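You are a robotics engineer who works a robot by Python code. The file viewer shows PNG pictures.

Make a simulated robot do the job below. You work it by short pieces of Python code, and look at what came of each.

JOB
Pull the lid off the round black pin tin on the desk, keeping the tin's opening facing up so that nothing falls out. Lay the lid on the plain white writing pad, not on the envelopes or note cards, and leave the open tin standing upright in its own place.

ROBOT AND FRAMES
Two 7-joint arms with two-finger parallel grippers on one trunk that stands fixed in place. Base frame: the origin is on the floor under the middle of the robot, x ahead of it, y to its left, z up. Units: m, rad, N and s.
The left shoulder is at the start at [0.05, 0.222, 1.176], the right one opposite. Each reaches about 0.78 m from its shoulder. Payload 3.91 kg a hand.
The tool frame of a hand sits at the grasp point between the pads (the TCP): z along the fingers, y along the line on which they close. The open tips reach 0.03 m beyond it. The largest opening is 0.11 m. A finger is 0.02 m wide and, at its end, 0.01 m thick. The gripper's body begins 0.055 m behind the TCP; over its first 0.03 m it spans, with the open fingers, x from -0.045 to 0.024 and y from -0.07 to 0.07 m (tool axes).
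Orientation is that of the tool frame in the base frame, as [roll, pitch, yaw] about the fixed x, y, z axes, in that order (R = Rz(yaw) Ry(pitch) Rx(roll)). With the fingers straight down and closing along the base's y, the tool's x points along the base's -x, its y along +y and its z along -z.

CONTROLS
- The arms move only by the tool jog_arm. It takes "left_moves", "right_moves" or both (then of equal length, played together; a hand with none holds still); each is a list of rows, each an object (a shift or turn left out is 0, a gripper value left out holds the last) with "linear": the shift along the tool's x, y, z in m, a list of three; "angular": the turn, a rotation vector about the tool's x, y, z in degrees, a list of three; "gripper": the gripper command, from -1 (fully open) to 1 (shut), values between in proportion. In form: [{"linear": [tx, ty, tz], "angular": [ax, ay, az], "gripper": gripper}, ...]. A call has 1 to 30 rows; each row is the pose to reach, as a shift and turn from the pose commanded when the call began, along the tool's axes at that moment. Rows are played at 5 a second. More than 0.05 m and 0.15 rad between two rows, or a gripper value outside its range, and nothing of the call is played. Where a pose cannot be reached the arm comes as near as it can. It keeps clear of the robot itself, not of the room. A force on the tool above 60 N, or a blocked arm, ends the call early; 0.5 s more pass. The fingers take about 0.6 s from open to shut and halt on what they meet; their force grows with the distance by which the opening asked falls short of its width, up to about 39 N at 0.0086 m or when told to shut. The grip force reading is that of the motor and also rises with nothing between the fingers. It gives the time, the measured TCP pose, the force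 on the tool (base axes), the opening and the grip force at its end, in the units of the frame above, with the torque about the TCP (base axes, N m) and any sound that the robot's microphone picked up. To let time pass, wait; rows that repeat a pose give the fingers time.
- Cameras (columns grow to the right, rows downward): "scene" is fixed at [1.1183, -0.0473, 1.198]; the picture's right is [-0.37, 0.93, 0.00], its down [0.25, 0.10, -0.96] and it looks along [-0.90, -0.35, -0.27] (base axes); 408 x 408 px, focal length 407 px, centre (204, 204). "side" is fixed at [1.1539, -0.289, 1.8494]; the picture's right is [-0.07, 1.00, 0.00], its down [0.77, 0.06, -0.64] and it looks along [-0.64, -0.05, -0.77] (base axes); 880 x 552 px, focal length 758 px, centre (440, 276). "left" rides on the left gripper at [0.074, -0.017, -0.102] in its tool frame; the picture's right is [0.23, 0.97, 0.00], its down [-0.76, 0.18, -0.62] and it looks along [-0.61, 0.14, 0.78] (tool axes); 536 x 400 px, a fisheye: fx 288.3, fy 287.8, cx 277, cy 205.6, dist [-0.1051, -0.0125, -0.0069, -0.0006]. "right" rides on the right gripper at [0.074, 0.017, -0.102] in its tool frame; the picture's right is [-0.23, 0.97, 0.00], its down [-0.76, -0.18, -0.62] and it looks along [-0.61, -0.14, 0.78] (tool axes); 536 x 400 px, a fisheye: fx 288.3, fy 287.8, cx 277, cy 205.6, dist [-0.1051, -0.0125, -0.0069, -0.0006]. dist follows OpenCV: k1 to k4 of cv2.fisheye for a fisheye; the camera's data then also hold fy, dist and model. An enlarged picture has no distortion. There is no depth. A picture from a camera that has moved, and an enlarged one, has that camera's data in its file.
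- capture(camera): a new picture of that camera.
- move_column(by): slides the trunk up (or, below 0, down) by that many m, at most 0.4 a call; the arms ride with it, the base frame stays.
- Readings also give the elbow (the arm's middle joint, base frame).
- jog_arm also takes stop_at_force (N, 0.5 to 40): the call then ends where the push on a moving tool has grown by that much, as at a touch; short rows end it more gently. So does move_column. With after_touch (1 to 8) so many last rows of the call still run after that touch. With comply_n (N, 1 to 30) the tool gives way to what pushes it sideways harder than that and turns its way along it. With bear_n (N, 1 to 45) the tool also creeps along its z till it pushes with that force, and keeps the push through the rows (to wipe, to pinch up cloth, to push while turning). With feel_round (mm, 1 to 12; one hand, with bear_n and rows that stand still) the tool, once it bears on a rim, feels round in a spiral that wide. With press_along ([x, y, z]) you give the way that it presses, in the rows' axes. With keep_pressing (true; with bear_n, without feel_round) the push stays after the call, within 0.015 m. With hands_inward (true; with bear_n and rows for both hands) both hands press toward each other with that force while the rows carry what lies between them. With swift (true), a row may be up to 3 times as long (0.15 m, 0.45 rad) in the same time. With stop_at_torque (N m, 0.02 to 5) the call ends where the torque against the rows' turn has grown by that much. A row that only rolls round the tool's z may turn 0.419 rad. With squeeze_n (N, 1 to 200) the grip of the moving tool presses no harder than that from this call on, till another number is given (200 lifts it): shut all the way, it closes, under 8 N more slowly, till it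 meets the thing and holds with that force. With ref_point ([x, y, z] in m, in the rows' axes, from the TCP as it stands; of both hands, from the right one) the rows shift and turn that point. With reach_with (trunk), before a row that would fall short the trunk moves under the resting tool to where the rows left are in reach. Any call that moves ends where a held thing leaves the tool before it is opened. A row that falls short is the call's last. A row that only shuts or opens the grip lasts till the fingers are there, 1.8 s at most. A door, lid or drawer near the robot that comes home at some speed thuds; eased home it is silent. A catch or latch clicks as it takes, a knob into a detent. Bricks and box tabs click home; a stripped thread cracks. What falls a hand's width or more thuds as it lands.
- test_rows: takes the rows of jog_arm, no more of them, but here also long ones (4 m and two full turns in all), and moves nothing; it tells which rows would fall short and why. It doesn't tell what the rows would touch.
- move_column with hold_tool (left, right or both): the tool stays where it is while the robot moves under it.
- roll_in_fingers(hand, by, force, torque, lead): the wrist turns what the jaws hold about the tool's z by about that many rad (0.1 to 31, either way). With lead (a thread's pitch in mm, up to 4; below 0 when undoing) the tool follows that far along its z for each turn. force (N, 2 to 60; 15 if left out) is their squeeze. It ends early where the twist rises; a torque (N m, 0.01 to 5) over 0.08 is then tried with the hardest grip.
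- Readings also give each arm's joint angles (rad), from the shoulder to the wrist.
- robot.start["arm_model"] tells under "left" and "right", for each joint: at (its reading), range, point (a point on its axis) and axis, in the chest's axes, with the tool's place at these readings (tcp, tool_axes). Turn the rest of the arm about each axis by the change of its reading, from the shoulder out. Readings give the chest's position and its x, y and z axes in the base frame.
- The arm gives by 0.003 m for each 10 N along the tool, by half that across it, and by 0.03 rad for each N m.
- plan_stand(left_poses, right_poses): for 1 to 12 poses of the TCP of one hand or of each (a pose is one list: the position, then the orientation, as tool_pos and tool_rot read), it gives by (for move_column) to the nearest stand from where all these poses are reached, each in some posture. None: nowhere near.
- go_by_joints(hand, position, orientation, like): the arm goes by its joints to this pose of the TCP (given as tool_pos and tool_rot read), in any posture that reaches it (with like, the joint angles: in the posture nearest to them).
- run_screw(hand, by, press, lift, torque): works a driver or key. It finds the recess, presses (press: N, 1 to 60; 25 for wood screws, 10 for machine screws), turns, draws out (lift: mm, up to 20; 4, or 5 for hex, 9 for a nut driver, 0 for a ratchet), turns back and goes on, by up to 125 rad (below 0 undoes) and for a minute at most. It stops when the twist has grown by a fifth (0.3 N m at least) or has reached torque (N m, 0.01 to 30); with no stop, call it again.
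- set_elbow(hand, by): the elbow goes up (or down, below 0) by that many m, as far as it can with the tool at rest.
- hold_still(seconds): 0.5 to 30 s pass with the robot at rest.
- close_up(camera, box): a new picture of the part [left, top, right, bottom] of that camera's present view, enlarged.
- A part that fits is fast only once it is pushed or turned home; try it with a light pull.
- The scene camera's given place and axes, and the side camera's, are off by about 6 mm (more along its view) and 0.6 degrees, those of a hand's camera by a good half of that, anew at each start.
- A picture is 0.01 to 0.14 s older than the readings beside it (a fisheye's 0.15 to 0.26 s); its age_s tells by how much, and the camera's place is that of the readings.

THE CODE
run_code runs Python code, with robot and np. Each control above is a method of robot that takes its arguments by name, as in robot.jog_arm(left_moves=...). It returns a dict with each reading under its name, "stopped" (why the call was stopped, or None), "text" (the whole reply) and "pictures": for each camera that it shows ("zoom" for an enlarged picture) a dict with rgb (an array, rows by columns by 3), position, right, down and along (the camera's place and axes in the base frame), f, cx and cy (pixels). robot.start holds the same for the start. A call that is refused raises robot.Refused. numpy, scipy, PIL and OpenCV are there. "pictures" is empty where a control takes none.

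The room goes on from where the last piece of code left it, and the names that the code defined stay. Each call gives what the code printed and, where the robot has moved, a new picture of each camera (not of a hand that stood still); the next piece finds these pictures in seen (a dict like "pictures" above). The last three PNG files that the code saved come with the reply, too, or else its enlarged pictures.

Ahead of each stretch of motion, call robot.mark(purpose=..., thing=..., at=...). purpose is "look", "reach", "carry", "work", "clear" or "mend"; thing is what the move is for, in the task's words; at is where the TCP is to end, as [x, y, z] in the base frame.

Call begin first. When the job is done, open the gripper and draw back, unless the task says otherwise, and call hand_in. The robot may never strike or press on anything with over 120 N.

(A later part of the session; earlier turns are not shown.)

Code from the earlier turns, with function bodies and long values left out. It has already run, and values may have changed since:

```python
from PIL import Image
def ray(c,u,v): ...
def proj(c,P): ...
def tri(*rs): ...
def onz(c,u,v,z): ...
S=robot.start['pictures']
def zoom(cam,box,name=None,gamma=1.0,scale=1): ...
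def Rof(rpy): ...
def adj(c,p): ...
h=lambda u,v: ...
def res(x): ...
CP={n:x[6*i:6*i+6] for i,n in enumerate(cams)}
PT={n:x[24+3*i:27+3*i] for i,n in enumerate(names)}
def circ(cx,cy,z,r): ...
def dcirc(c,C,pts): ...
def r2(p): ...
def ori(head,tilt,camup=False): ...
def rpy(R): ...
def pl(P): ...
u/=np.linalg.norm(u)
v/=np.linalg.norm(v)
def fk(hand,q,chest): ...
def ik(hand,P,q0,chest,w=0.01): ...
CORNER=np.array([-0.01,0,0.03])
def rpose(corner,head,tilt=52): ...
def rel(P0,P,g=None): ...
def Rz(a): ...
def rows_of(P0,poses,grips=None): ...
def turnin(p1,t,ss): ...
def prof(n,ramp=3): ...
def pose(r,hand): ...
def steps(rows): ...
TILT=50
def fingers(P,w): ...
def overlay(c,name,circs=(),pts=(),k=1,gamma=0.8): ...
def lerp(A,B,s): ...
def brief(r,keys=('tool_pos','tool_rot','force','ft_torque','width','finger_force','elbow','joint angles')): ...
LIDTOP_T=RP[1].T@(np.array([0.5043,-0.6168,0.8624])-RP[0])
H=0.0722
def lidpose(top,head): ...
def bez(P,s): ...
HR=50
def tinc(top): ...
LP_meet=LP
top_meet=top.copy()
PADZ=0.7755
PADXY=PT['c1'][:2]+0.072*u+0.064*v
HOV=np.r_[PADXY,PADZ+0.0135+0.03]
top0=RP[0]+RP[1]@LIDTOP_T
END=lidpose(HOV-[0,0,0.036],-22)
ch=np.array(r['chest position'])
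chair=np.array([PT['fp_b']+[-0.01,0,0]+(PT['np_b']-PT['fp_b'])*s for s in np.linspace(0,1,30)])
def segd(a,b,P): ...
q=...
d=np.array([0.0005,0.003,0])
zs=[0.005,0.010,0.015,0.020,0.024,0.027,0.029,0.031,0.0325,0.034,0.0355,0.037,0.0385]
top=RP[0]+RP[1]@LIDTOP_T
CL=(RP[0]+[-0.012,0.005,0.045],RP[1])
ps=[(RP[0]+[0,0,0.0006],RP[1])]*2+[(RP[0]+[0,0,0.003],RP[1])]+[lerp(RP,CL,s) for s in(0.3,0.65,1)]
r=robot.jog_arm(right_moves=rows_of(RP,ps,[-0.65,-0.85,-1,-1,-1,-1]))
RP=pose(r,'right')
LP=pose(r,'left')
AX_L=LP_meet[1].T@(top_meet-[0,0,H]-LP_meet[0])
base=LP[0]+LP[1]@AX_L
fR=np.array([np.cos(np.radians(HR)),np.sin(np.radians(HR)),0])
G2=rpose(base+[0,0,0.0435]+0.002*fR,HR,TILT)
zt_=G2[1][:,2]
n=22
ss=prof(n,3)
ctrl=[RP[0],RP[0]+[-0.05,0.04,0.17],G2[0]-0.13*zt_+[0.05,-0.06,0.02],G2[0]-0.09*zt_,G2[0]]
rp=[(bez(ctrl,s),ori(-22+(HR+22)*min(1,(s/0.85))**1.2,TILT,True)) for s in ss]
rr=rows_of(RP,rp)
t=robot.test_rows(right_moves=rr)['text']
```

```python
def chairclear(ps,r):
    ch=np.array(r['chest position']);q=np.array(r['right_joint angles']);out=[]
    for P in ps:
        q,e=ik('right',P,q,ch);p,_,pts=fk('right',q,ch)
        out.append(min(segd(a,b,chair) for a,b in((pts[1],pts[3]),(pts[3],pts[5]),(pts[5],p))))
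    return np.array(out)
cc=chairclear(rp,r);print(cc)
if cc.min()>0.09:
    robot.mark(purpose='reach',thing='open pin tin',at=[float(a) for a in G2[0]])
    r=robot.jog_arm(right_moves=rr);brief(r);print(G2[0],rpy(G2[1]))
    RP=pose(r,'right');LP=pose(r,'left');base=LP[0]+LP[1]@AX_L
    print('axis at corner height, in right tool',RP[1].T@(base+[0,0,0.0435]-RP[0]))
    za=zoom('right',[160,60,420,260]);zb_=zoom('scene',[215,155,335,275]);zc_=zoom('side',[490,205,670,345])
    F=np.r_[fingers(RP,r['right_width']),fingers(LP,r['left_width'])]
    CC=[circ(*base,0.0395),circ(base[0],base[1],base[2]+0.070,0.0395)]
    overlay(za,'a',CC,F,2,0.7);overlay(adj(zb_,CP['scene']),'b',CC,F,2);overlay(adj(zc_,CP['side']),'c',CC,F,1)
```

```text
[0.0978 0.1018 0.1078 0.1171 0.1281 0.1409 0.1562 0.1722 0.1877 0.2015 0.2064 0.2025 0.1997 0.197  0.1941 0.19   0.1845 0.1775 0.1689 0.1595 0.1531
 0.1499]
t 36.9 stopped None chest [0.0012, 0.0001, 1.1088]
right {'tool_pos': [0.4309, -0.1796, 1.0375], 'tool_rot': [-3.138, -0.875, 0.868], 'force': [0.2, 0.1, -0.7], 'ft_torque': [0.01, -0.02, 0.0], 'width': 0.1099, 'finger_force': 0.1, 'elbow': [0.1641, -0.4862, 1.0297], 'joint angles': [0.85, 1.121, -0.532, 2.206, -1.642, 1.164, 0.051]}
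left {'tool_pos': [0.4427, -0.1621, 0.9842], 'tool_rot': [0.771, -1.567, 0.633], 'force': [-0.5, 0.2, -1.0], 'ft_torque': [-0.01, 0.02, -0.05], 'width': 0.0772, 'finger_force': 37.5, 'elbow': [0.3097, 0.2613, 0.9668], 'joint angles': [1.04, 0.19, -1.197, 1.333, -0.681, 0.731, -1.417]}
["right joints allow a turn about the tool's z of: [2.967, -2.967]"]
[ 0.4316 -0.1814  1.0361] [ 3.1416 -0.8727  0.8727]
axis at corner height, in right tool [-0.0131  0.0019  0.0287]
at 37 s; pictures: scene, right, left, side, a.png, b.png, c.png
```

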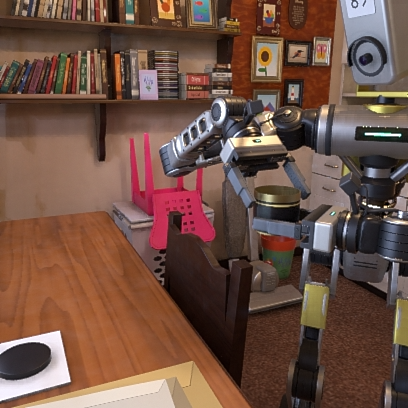

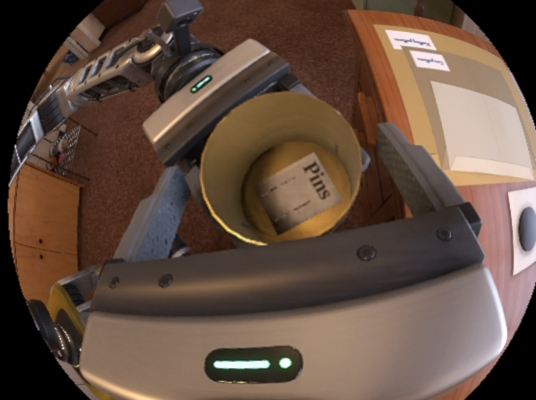

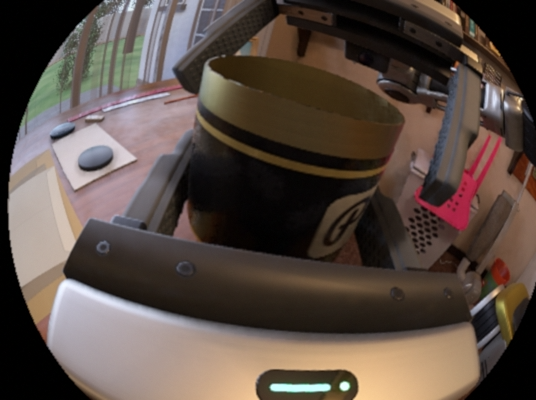

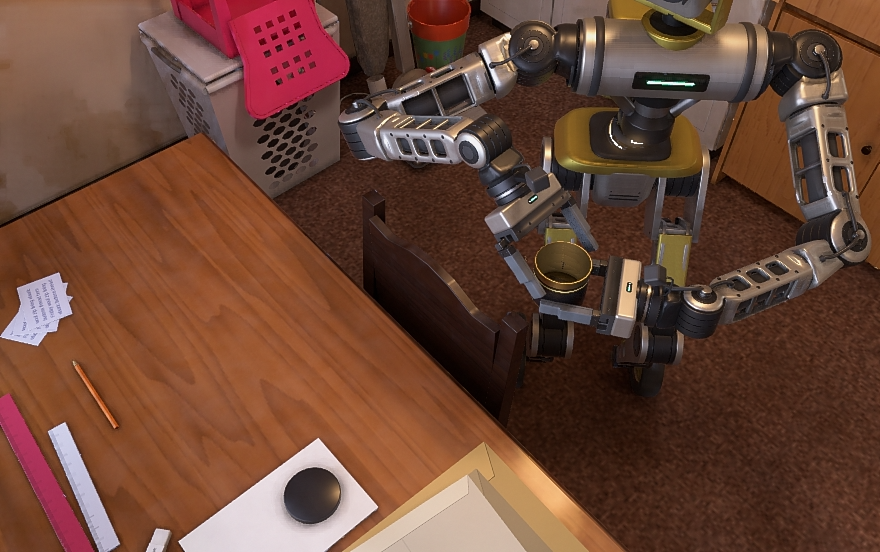

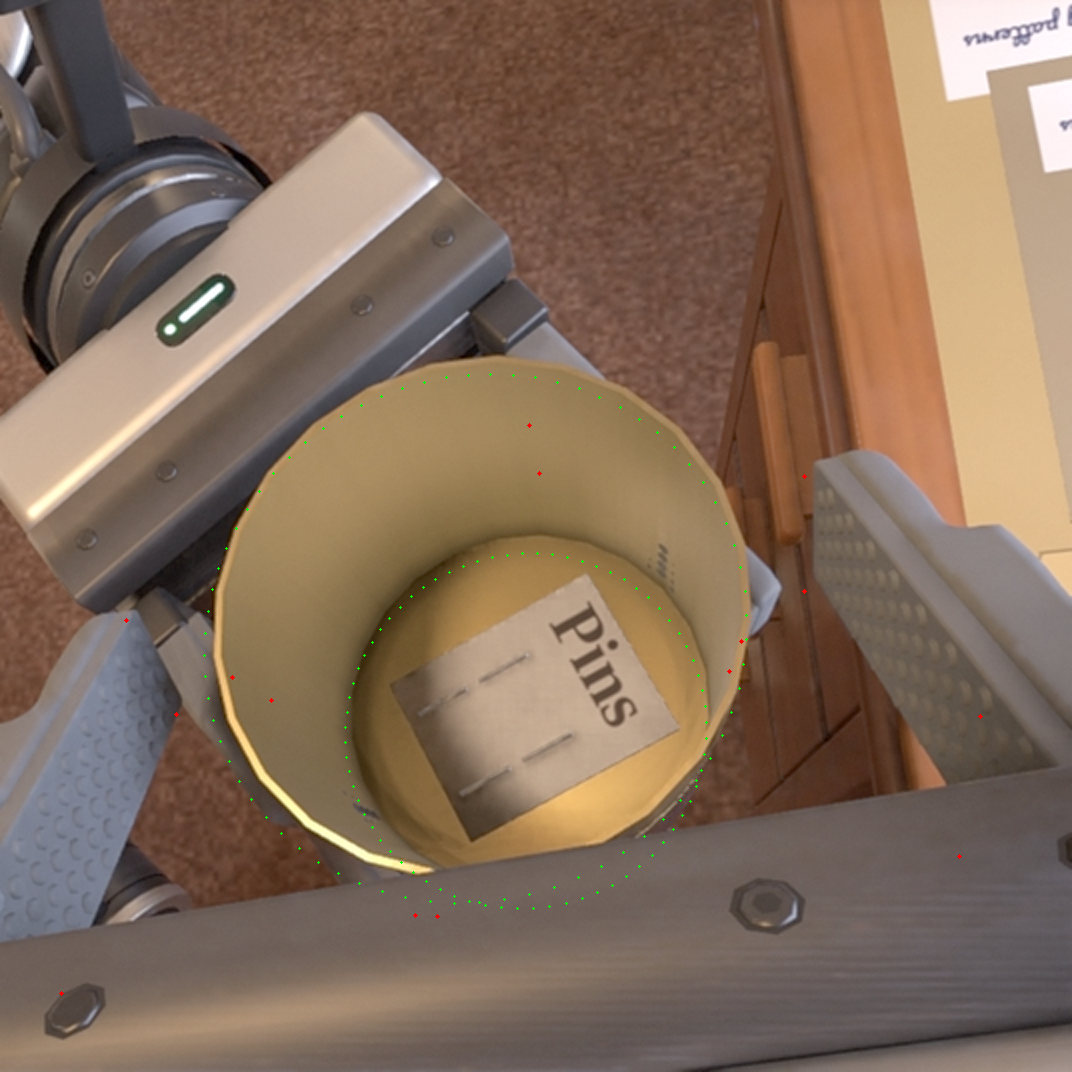

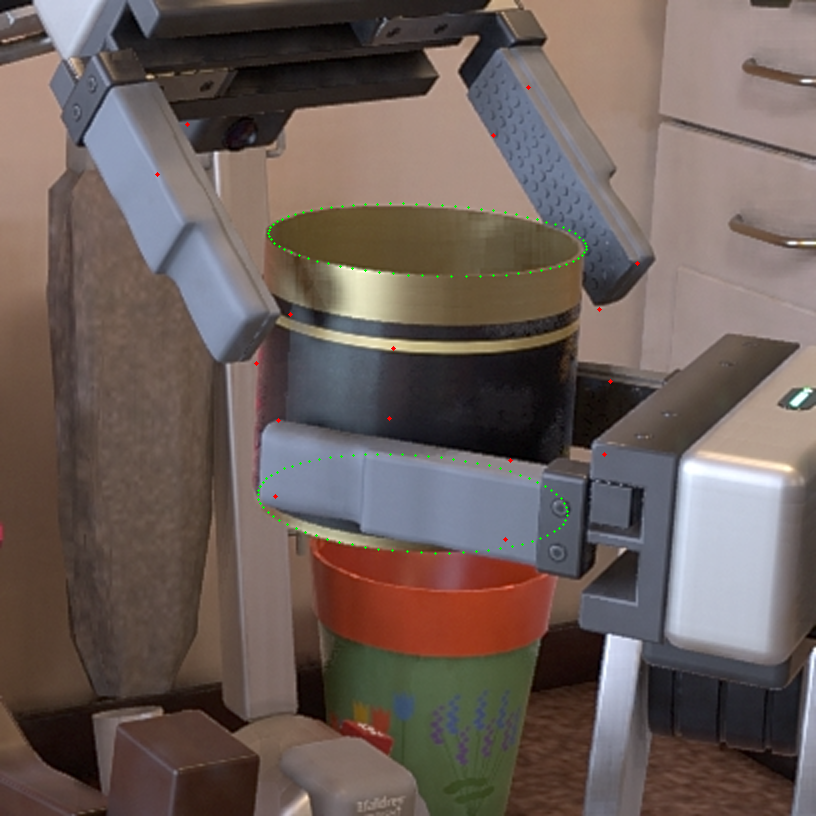

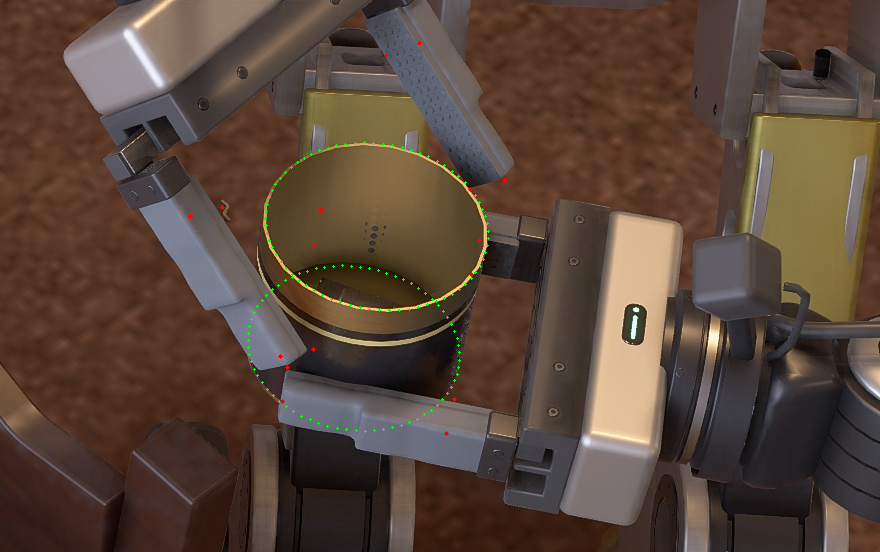

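```python
dl=np.array([0,0.0018,0])+RP[1].T@np.array([0,0,-0.0015])
robot.mark(purpose='reach',thing='open pin tin',at=[float(a) for a in RP[0]+RP[1]@dl])
rows=[{'linear':[float(a) for a in dl],'gripper':g} for g in(-0.75,-0.57,-0.46,-0.37,-0.27,1)]
r=robot.jog_arm(right_moves=rows);brief(r)
RP=pose(r,'right');LP=pose(r,'left');base=LP[0]+LP[1]@AX_L
print('axis at corner height, in right tool',RP[1].T@(base+[0,0,0.0435]-RP[0]))
zb_=zoom('scene',[215,155,335,275]);zc_=zoom('side',[490,205,670,345])
F=np.r_[fingers(RP,r['right_width']),fingers(LP,r['left_width'])]
CC=[circ(*base,0.0395),circ(base[0],base[1],base[2]+0.070,0.0395)]
overlay(adj(zb_,CP['scene']),'b',CC,F,2);overlay(adj(zc_,CP['side']),'c',CC,F,1)
```

```text
t 38.4 stopped None chest [0.0012, 0.0001, 1.1088]
right {'tool_pos': [0.4321, -0.1821, 1.0346], 'tool_rot': [-3.138, -0.875, 0.868], 'force': [-0.5, 0.7, -0.2], 'ft_torque': [0.0, 0.04, -0.04], 'width': 0.0754, 'finger_force': 39.1, 'elbow': [0.1665, -0.4836, 1.0288], 'joint angles': [0.845, 1.121, -0.532, 2.201, -1.642, 1.159, 0.044]}
left {'tool_pos': [0.4428, -0.1622, 0.9842], 'tool_rot': [1.127, -1.566, 0.276], 'force': [0.0, -1.0, 0.3], 'ft_torque': [0.02, 0.04, 0.03], 'width': 0.0772, 'finger_force': 37.6, 'elbow': [0.3097, 0.2613, 0.9668], 'joint angles': [1.04, 0.19, -1.199, 1.335, -0.681, 0.731, -1.415]}
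["right joints allow a turn about the tool's z of: [2.967, -2.967]"]
axis at corner height, in right tool [-0.0102 -0.0006  0.0277]
at 38 s; pictures: scene, right, left, side, b.png, c.png
```

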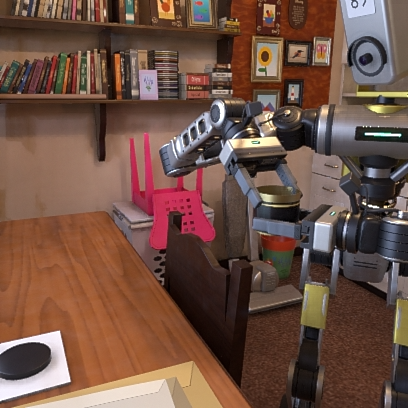

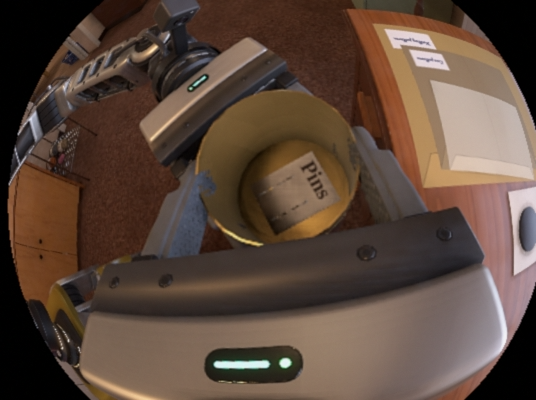

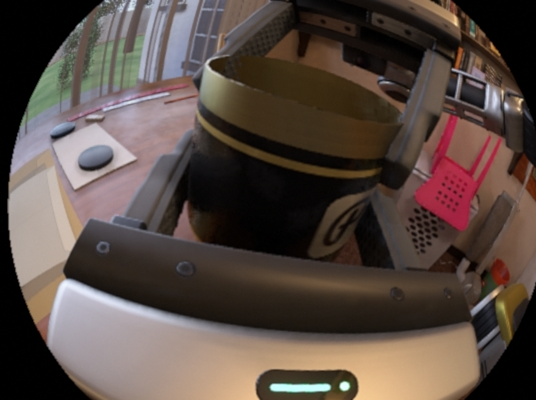

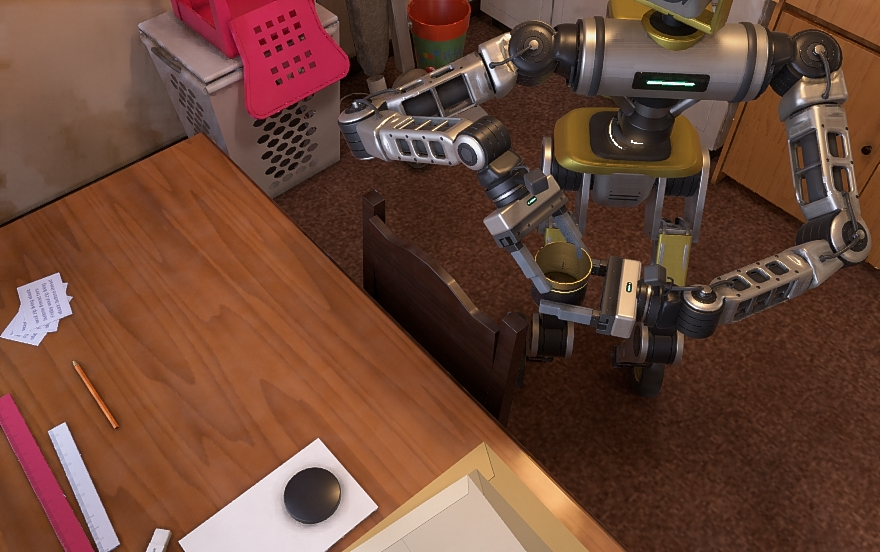

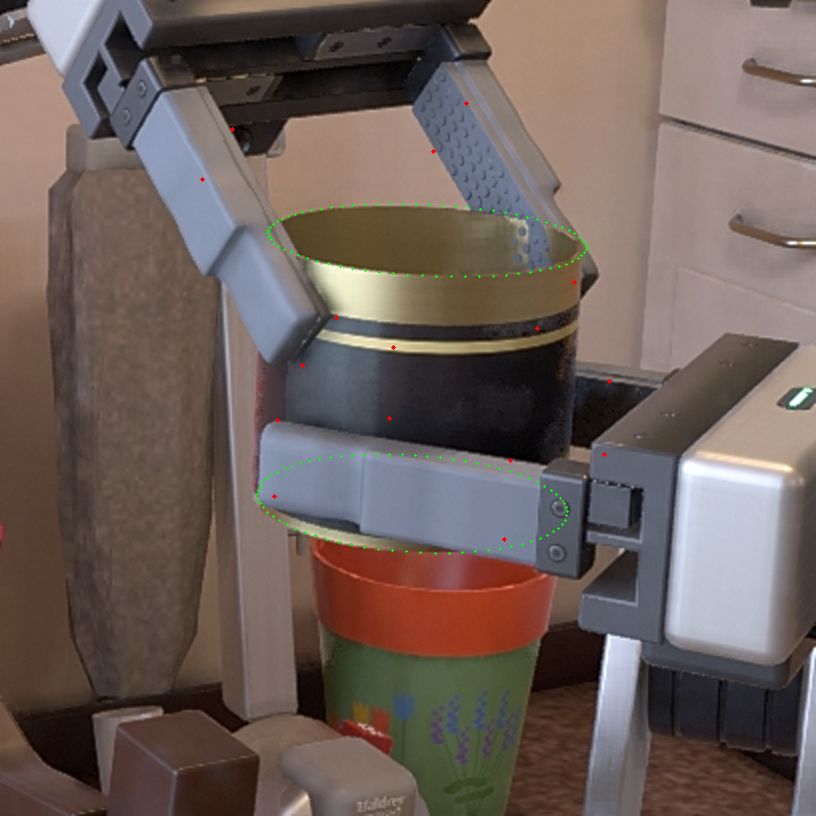

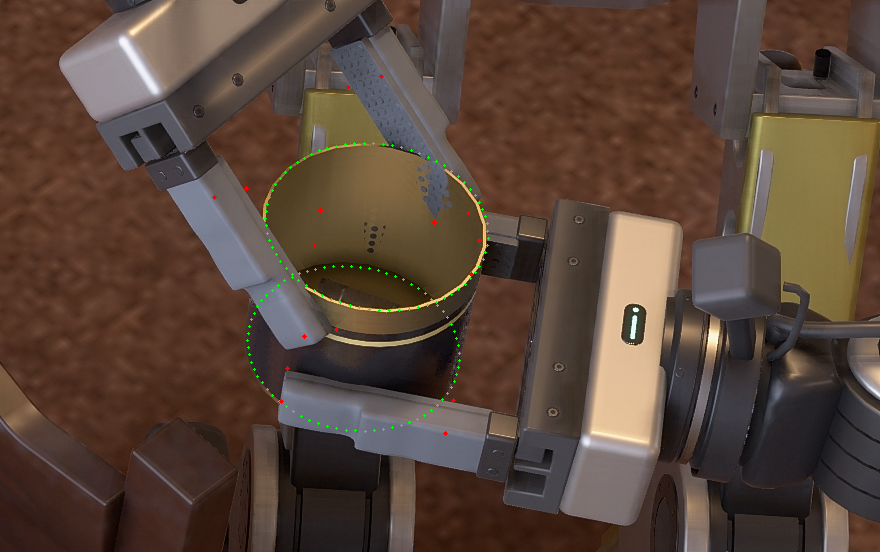

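```python
BASE_T=RP[1].T@(base-RP[0]);R_hold=RP[1].copy()
LB=(LP[0]-0.09*LP[1][:,2],LP[1])
robot.mark(purpose='clear',thing='open pin tin (left hand lets go)',at=[float(a) for a in LB[0]])
ps=[LP,LP]+[lerp(LP,LB,s) for s in prof(6,2)]
r=robot.jog_arm(left_moves=rows_of(LP,ps,[-0.6,-0.9]+[-1]*6));brief(r)
RP=pose(r,'right');LP=pose(r,'left');base=RP[0]+RP[1]@BASE_T
zb_=zoom('scene',[215,155,335,275]);zc_=zoom('side',[490,205,670,345])
CC=[circ(*base,0.0395),circ(base[0],base[1],base[2]+0.070,0.0395)]
overlay(adj(zb_,CP['scene']),'b',CC,[],2);overlay(adj(zc_,CP['side']),'c',CC,[],1)
```

```text
t 40.9 stopped None chest [0.0013, 0.0001, 1.1088]
right {'tool_pos': [0.4323, -0.1821, 1.0344], 'tool_rot': [-3.138, -0.875, 0.868], 'force': [0.6, 0.1, -0.8], 'ft_torque': [0.04, 0.0, -0.01], 'width': 0.0754, 'finger_force': 38.4, 'elbow': [0.1665, -0.4836, 1.0288], 'joint angles': [0.845, 1.121, -0.534, 2.201, -1.642, 1.159, 0.044]}
left {'tool_pos': [0.4585, -0.0724, 0.9842], 'tool_rot': [1.181, -1.566, 0.221], 'force': [0.6, 0.2, 0.3], 'ft_torque': [-0.02, -0.03, 0.02], 'width': 0.11, 'finger_force': 0.0, 'elbow': [0.2936, 0.322, 0.9658], 'joint angles': [0.998, 0.405, -1.115, 1.424, -0.634, 0.876, -1.431]}
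["left joints allow a turn about the tool's z of: [1.745, -5.411]"]
at 41 s; pictures: scene, left, side, b.png, c.png
```

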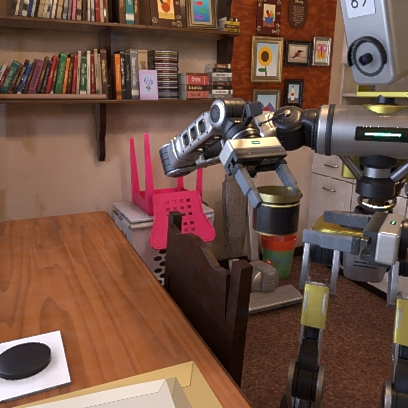

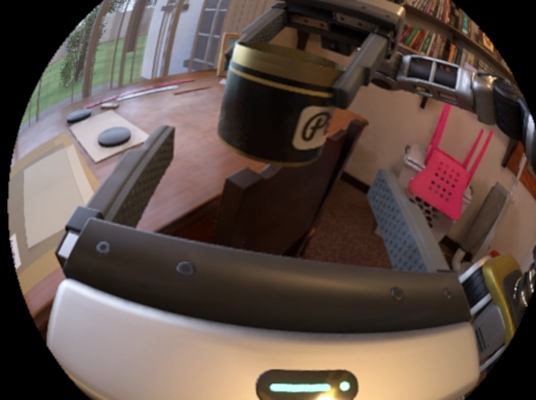

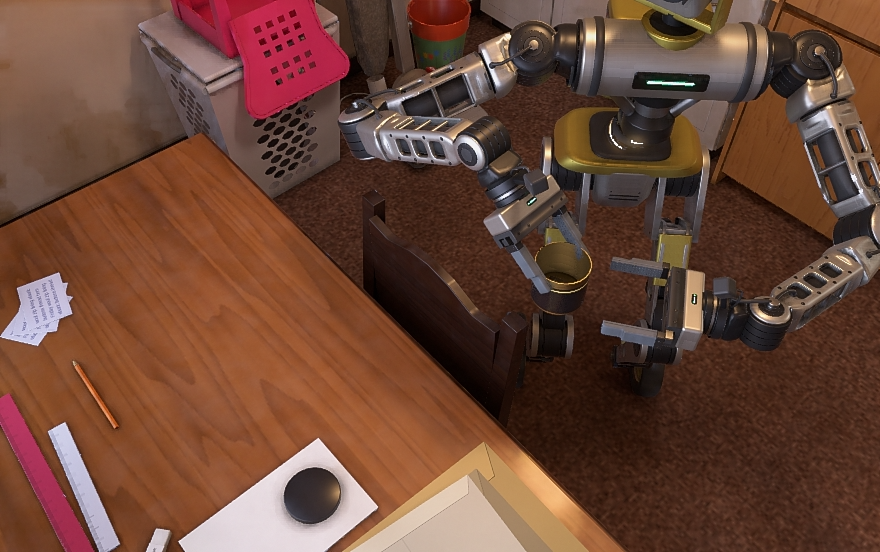

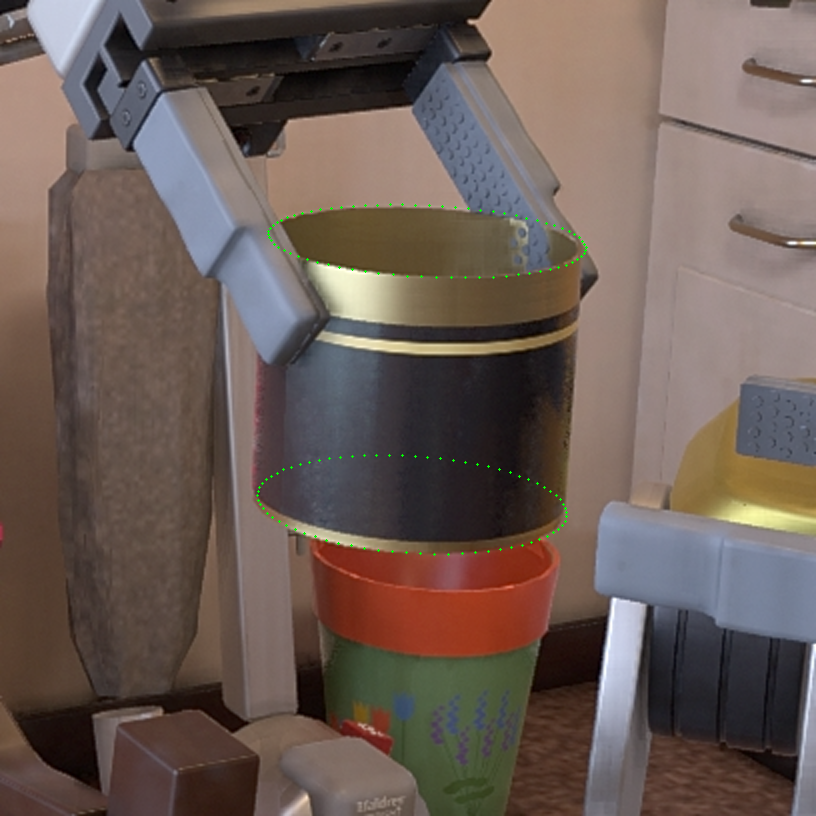

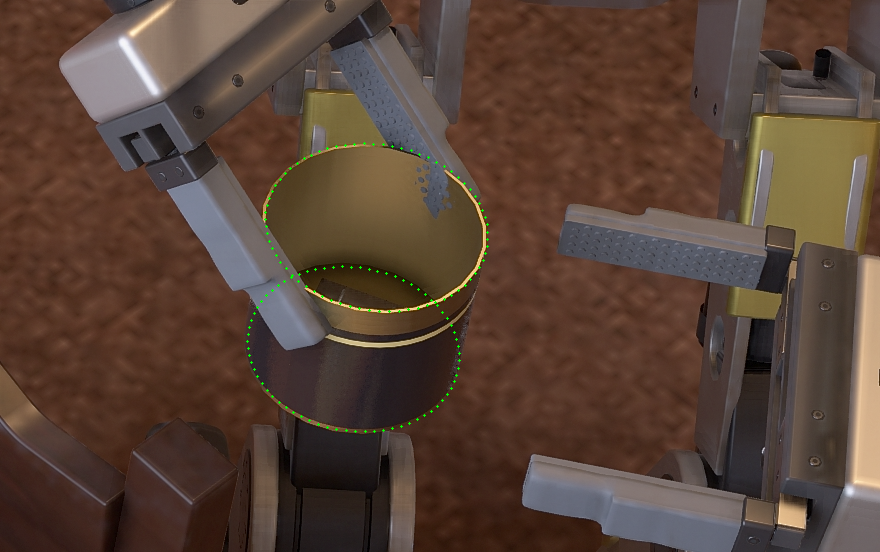

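```python
def tinpose(b,head):
    R=Rz(head-HR)@R_hold;return (np.array(b)-R@BASE_T,R)
HOME=np.array([0.502,-0.614,0.770]);HV=HOME+[0,0,0.014]
n=24;ss=prof(n,4)
rp=[tinpose(bez([base,base+[0.04,-0.2,0.01],HV+[0,0.02,0.15],HV],s),HR+(-40-HR)*(1-(1-s)**1.2)) for s in ss]
END=tinpose(HOME-[0,0,0.005],-40)
cc=chairclear(rp+[END],r);print(cc)
rr=rows_of(RP,rp);print(steps(rr));t=robot.test_rows(right_moves=rows_of(RP,rp+[END]))['text'];print(t)
if t.startswith('every') and cc.min()>0.09:
    robot.mark(purpose='carry',thing='open pin tin, back to its own place',at=[float(a) for a in tinpose(HOME,-40)[0]])
    r=robot.jog_arm(right_moves=rr);brief(r)
    RP=pose(r,'right');base=RP[0]+RP[1]@BASE_T;print(base,RP[1]@R_hold.T@[0,0,1])
    if r['stopped'] is None and r['right_elbow'][2]>0.98:
        dxy=np.r_[HOME[:2]-base[:2],0];hh=base[2]-HOME[2]
        zs=[hh*0.3,hh*0.55,hh*0.75]+list(hh+np.array([-0.002,-0.0007,0.0006,0.0019,0.0032,0.0045]))
        r=robot.jog_arm(right_moves=rows_of(RP,[(RP[0]+dxy*min(1,(i+1)/3)-[0,0,z],RP[1]) for i,z in enumerate(zs)]),stop_at_force=3);brief(r)
        RP=pose(r,'right');base=RP[0]+RP[1]@BASE_T;print(base,RP[1]@R_hold.T@[0,0,1])
    zb_=zoom('scene',[15,230,105,320]);zc_=zoom('side',[220,310,330,410])
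    CC=[circ(*HOME,0.0395),circ(HOME[0],HOME[1],HOME[2]+0.070,0.0395)]
    overlay(adj(zb_,CP['scene']),'b',CC,[],2);overlay(adj(zc_,CP['side']),'c',CC,[],1)
```

```text
[0.1489 0.1485 0.1467 0.1461 0.1479 0.1526 0.1597 0.1685 0.1787 0.1897 0.2011 0.2107 0.217  0.2205 0.2212 0.2147 0.204  0.1921 0.1791 0.165  0.1529
 0.1434 0.137  0.1338 0.1208]
(np.float64(0.029627414647146952), np.float64(0.09176208689767179))
every row is in reach
t 46.1 stopped None chest [0.0012, 0.0001, 1.1088]
right {'tool_pos': [0.492, -0.6053, 0.8546], 'tool_rot': [-3.136, -0.873, -0.702], 'force': [0.6, 1.4, -0.1], 'ft_torque': [0.01, 0.01, 0.02], 'width': 0.0754, 'finger_force': 38.5, 'elbow': [0.1014, -0.5076, 1.0396], 'joint angles': [0.428, 1.332, -0.635, 1.485, -2.571, 0.822, 1.155]}
left {'tool_pos': [0.4585, -0.0727, 0.9844], 'tool_rot': [1.169, -1.567, 0.233], 'force': [-0.1, 0.1, 0.2], 'ft_torque': [-0.01, -0.05, -0.01], 'width': 0.11, 'finger_force': 0.1, 'elbow': [0.2936, 0.322, 0.9658], 'joint angles': [1.0, 0.403, -1.115, 1.424, -0.634, 0.876, -1.431]}
["right joints allow a turn about the tool's z of: [2.443, -4.363]"]
[ 0.5037 -0.6142  0.7855] [ 0.0007 -0.0023  1.    ]
t 48.3 stopped stopped in row 8 (right hand): the force on the tool changed by as much as was asked; the commanded pose now lies on the row's line, as far along as the tool got chest [-0.0, 0.0002, 1.1077]
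right {'tool_pos': [0.4901, -0.6061, 0.8398], 'tool_rot': [-3.129, -0.875, -0.706], 'force': [-0.1, -0.5, 0.9], 'ft_torque': [0.02, 0.01, 0.01], 'width': 0.0754, 'finger_force': 39.2, 'elbow': [0.0991, -0.5074, 1.0384], 'joint angles': [0.44, 1.328, -0.691, 1.468, -2.595, 0.785, 1.199]}
left {'tool_pos': [0.4585, -0.0726, 0.9843], 'tool_rot': [1.159, -1.565, 0.241], 'force': [-0.9, -0.1, 0.0], 'ft_torque': [0.02, 0.01, 0.02], 'width': 0.11, 'finger_force': 0.0, 'elbow': [0.2936, 0.322, 0.9658], 'joint angles': [1.002, 0.405, -1.115, 1.426, -0.634, 0.874, -1.429]}
["right joints allow a turn about the tool's z of: [2.443, -4.363]", "stopped in row 8 (right hand): the force on the tool changed by as much as was asked; the commanded pose now lies on the row's line, as far along as the tool got"]
[ 0.5021 -0.6148  0.7707] [-0.0037 -0.0044  1.    ]
at 48 s; pictures: scene, right, side, b.png, c.png
```

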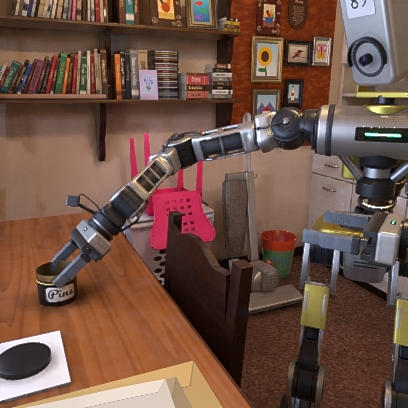

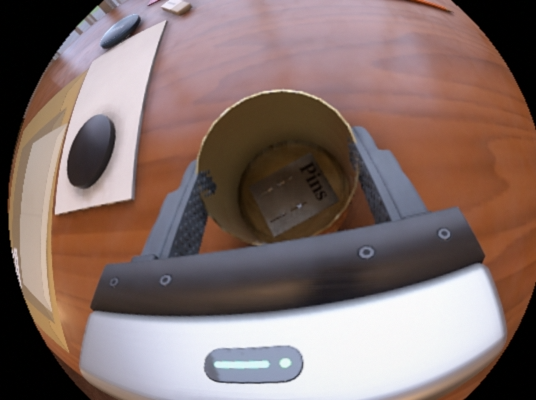

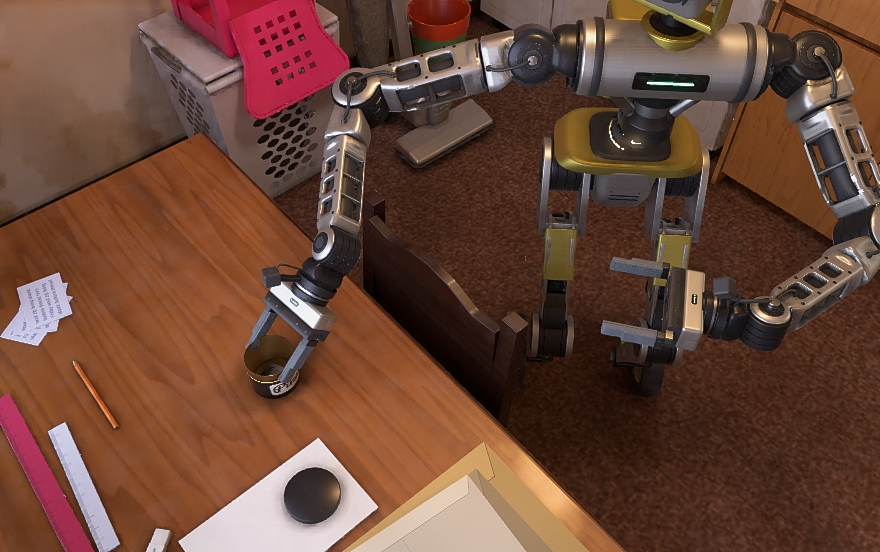

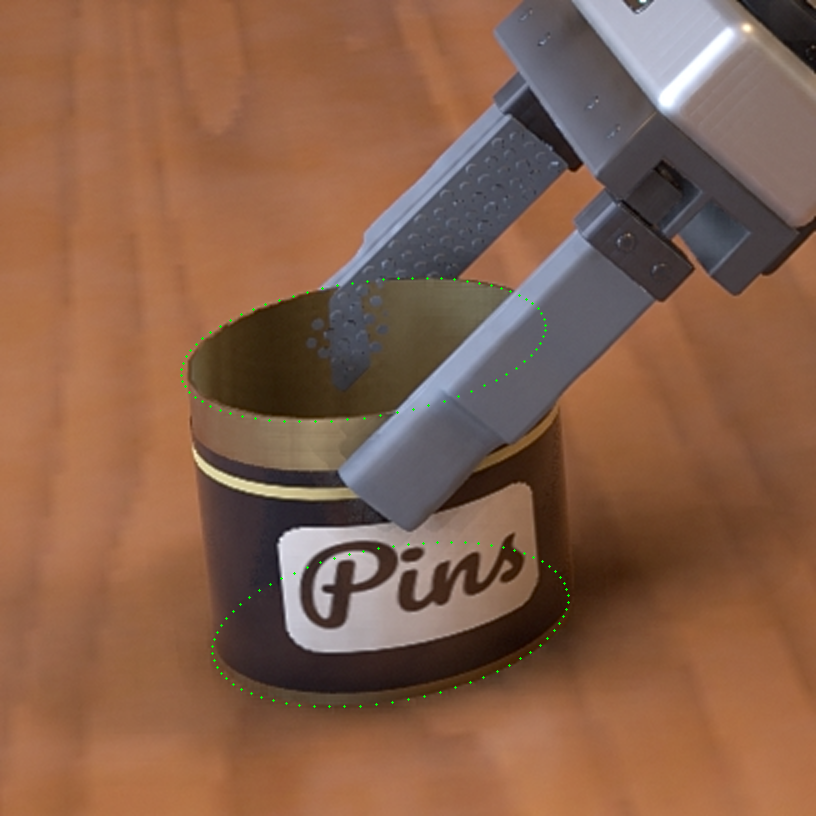

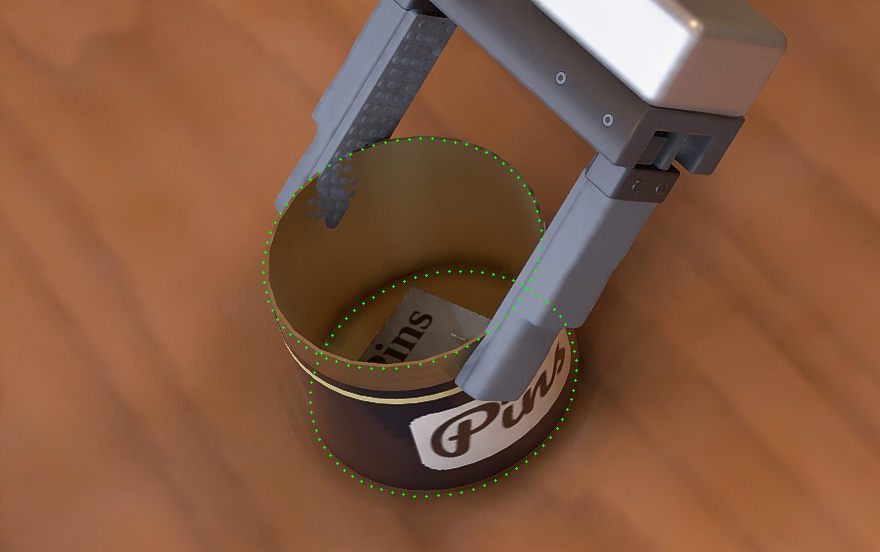

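```python
OUT=(RP[0]-0.08*RP[1][:,2]+[0,0,0.08],RP[1])
ps=[RP,RP,RP]+[(bez([RP[0],RP[0]-0.03*RP[1][:,2]+[0,0,0.04],OUT[0]],s),RP[1]) for s in prof(8,3)]
print(chairclear(ps,r).min())
robot.mark(purpose='clear',thing='open pin tin',at=[float(a) for a in OUT[0]])
r=robot.jog_arm(right_moves=rows_of(RP,ps,[-0.45,-0.7,-1]+[-1]*8));brief(r)
now=robot.capture(camera='side')['pictures']['side']
Image.fromarray(np.vstack([S['side']['rgb'],now['rgb']])).save('a.png')
zf=zoom('side',[160,315,560,552],'b');zf2=zoom('right',[170,60,400,260],'c',0.7)
```

```text
0.12245816163993416
t 51.3 stopped None chest [-0.0001, 0.0002, 1.1077]
right {'tool_pos': [0.4437, -0.5642, 0.971], 'tool_rot': [-3.14, -0.88, -0.701], 'force': [0.0, 0.2, -0.1], 'ft_torque': [0.01, 0.02, 0.01], 'width': 0.1097, 'finger_force': 0.1, 'elbow': [0.0479, -0.5172, 1.1444], 'joint angles': [0.457, 1.714, -0.614, 1.888, -2.346, 0.965, 1.288]}
left {'tool_pos': [0.4583, -0.0727, 0.9844], 'tool_rot': [1.091, -1.565, 0.311], 'force': [0.3, -0.1, 0.1], 'ft_torque': [-0.02, -0.01, -0.03], 'width': 0.11, 'finger_force': 0.1, 'elbow': [0.2936, 0.322, 0.9658], 'joint angles': [1.002, 0.405, -1.115, 1.424, -0.634, 0.874, -1.429]}
["right joints allow a turn about the tool's z of: [1.745, -5.585]"]
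at 51 s; pictures: scene, right, left, side, a.png, b.png, c.png
```

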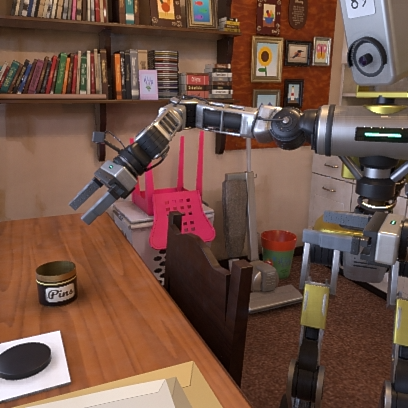

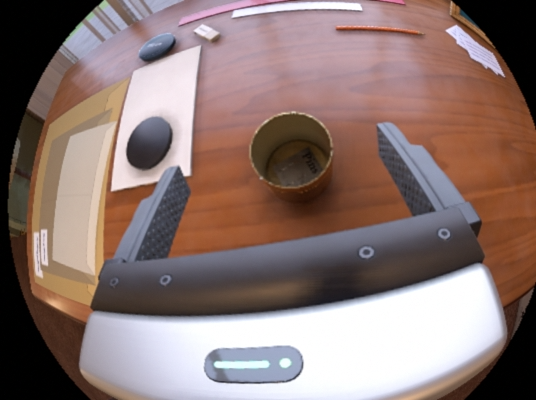

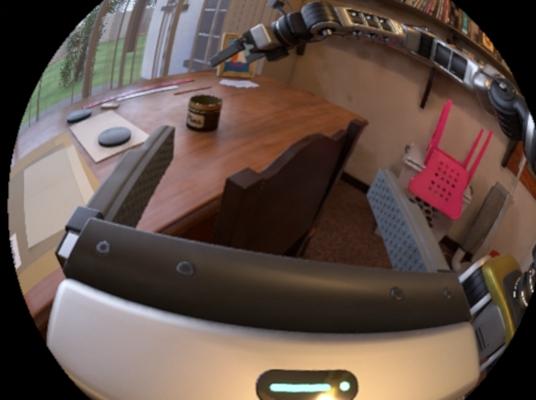

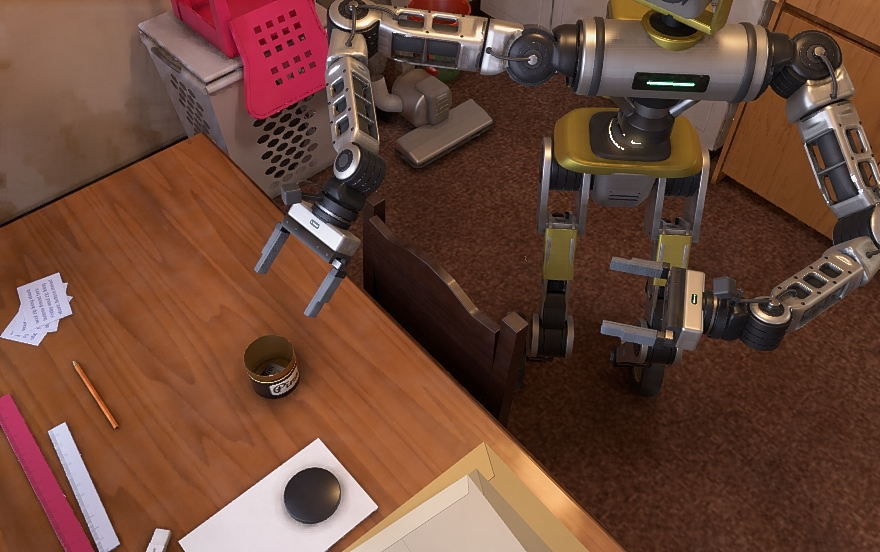

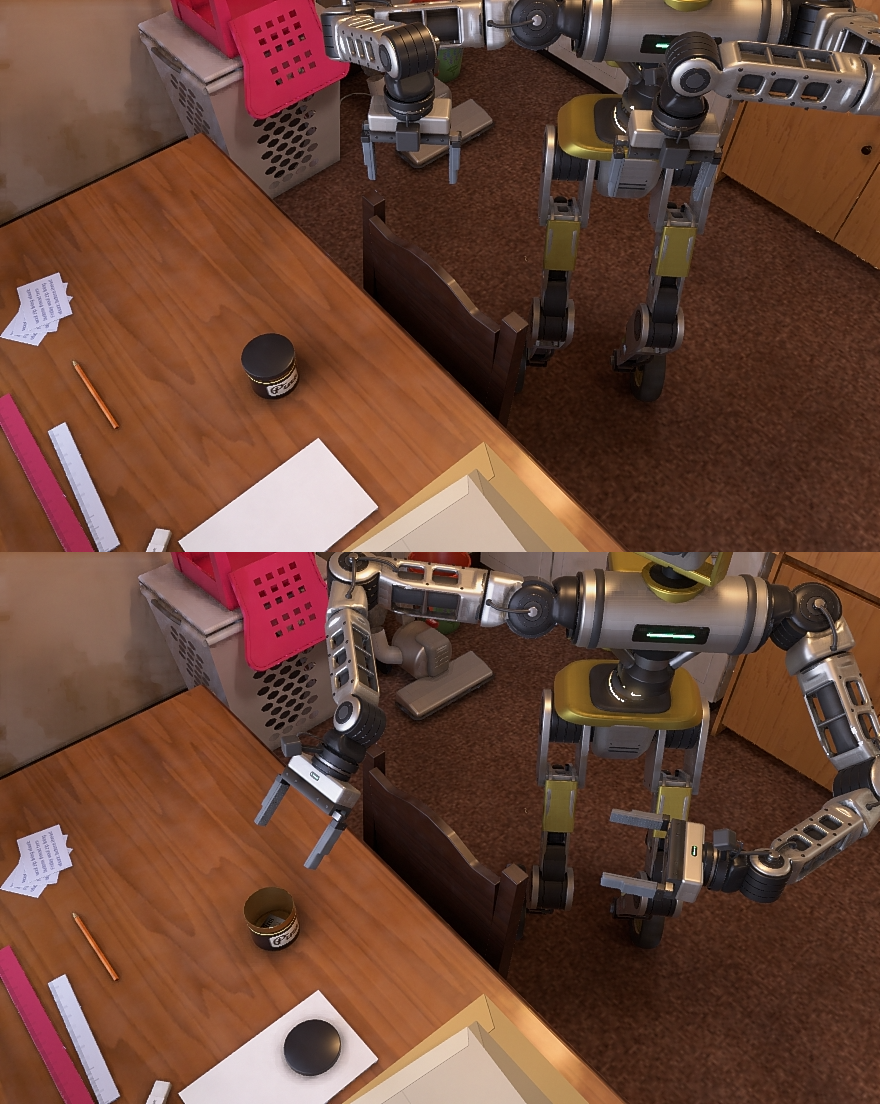

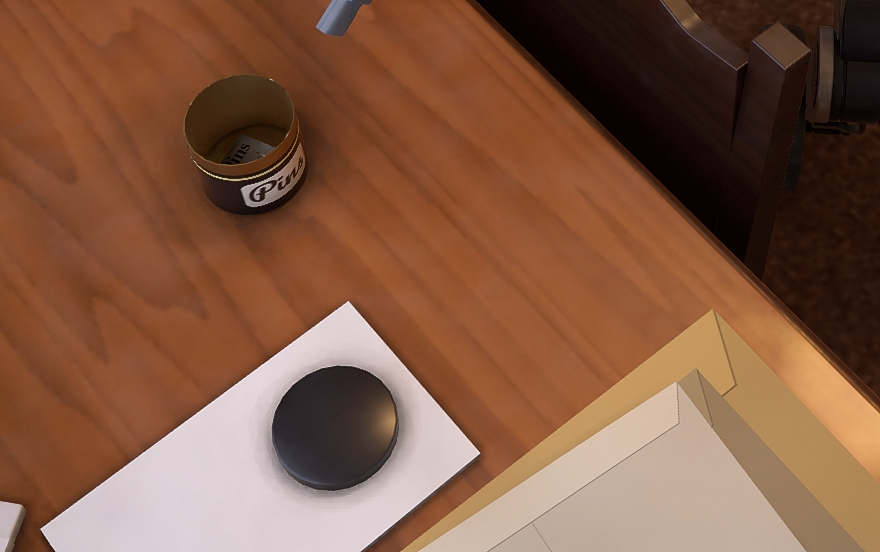

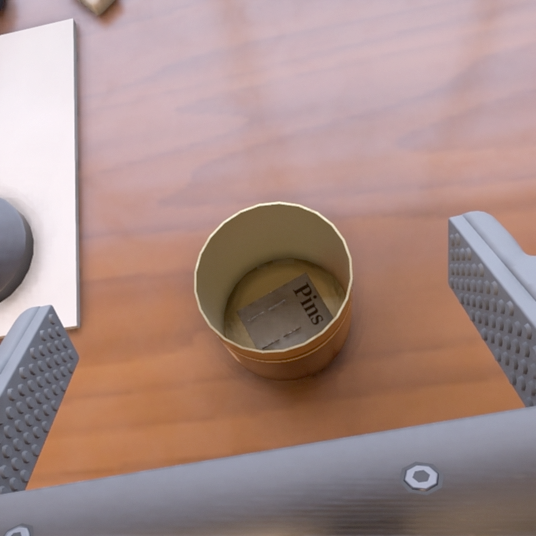

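Request:
hand_in()

```text
Handed in.
```

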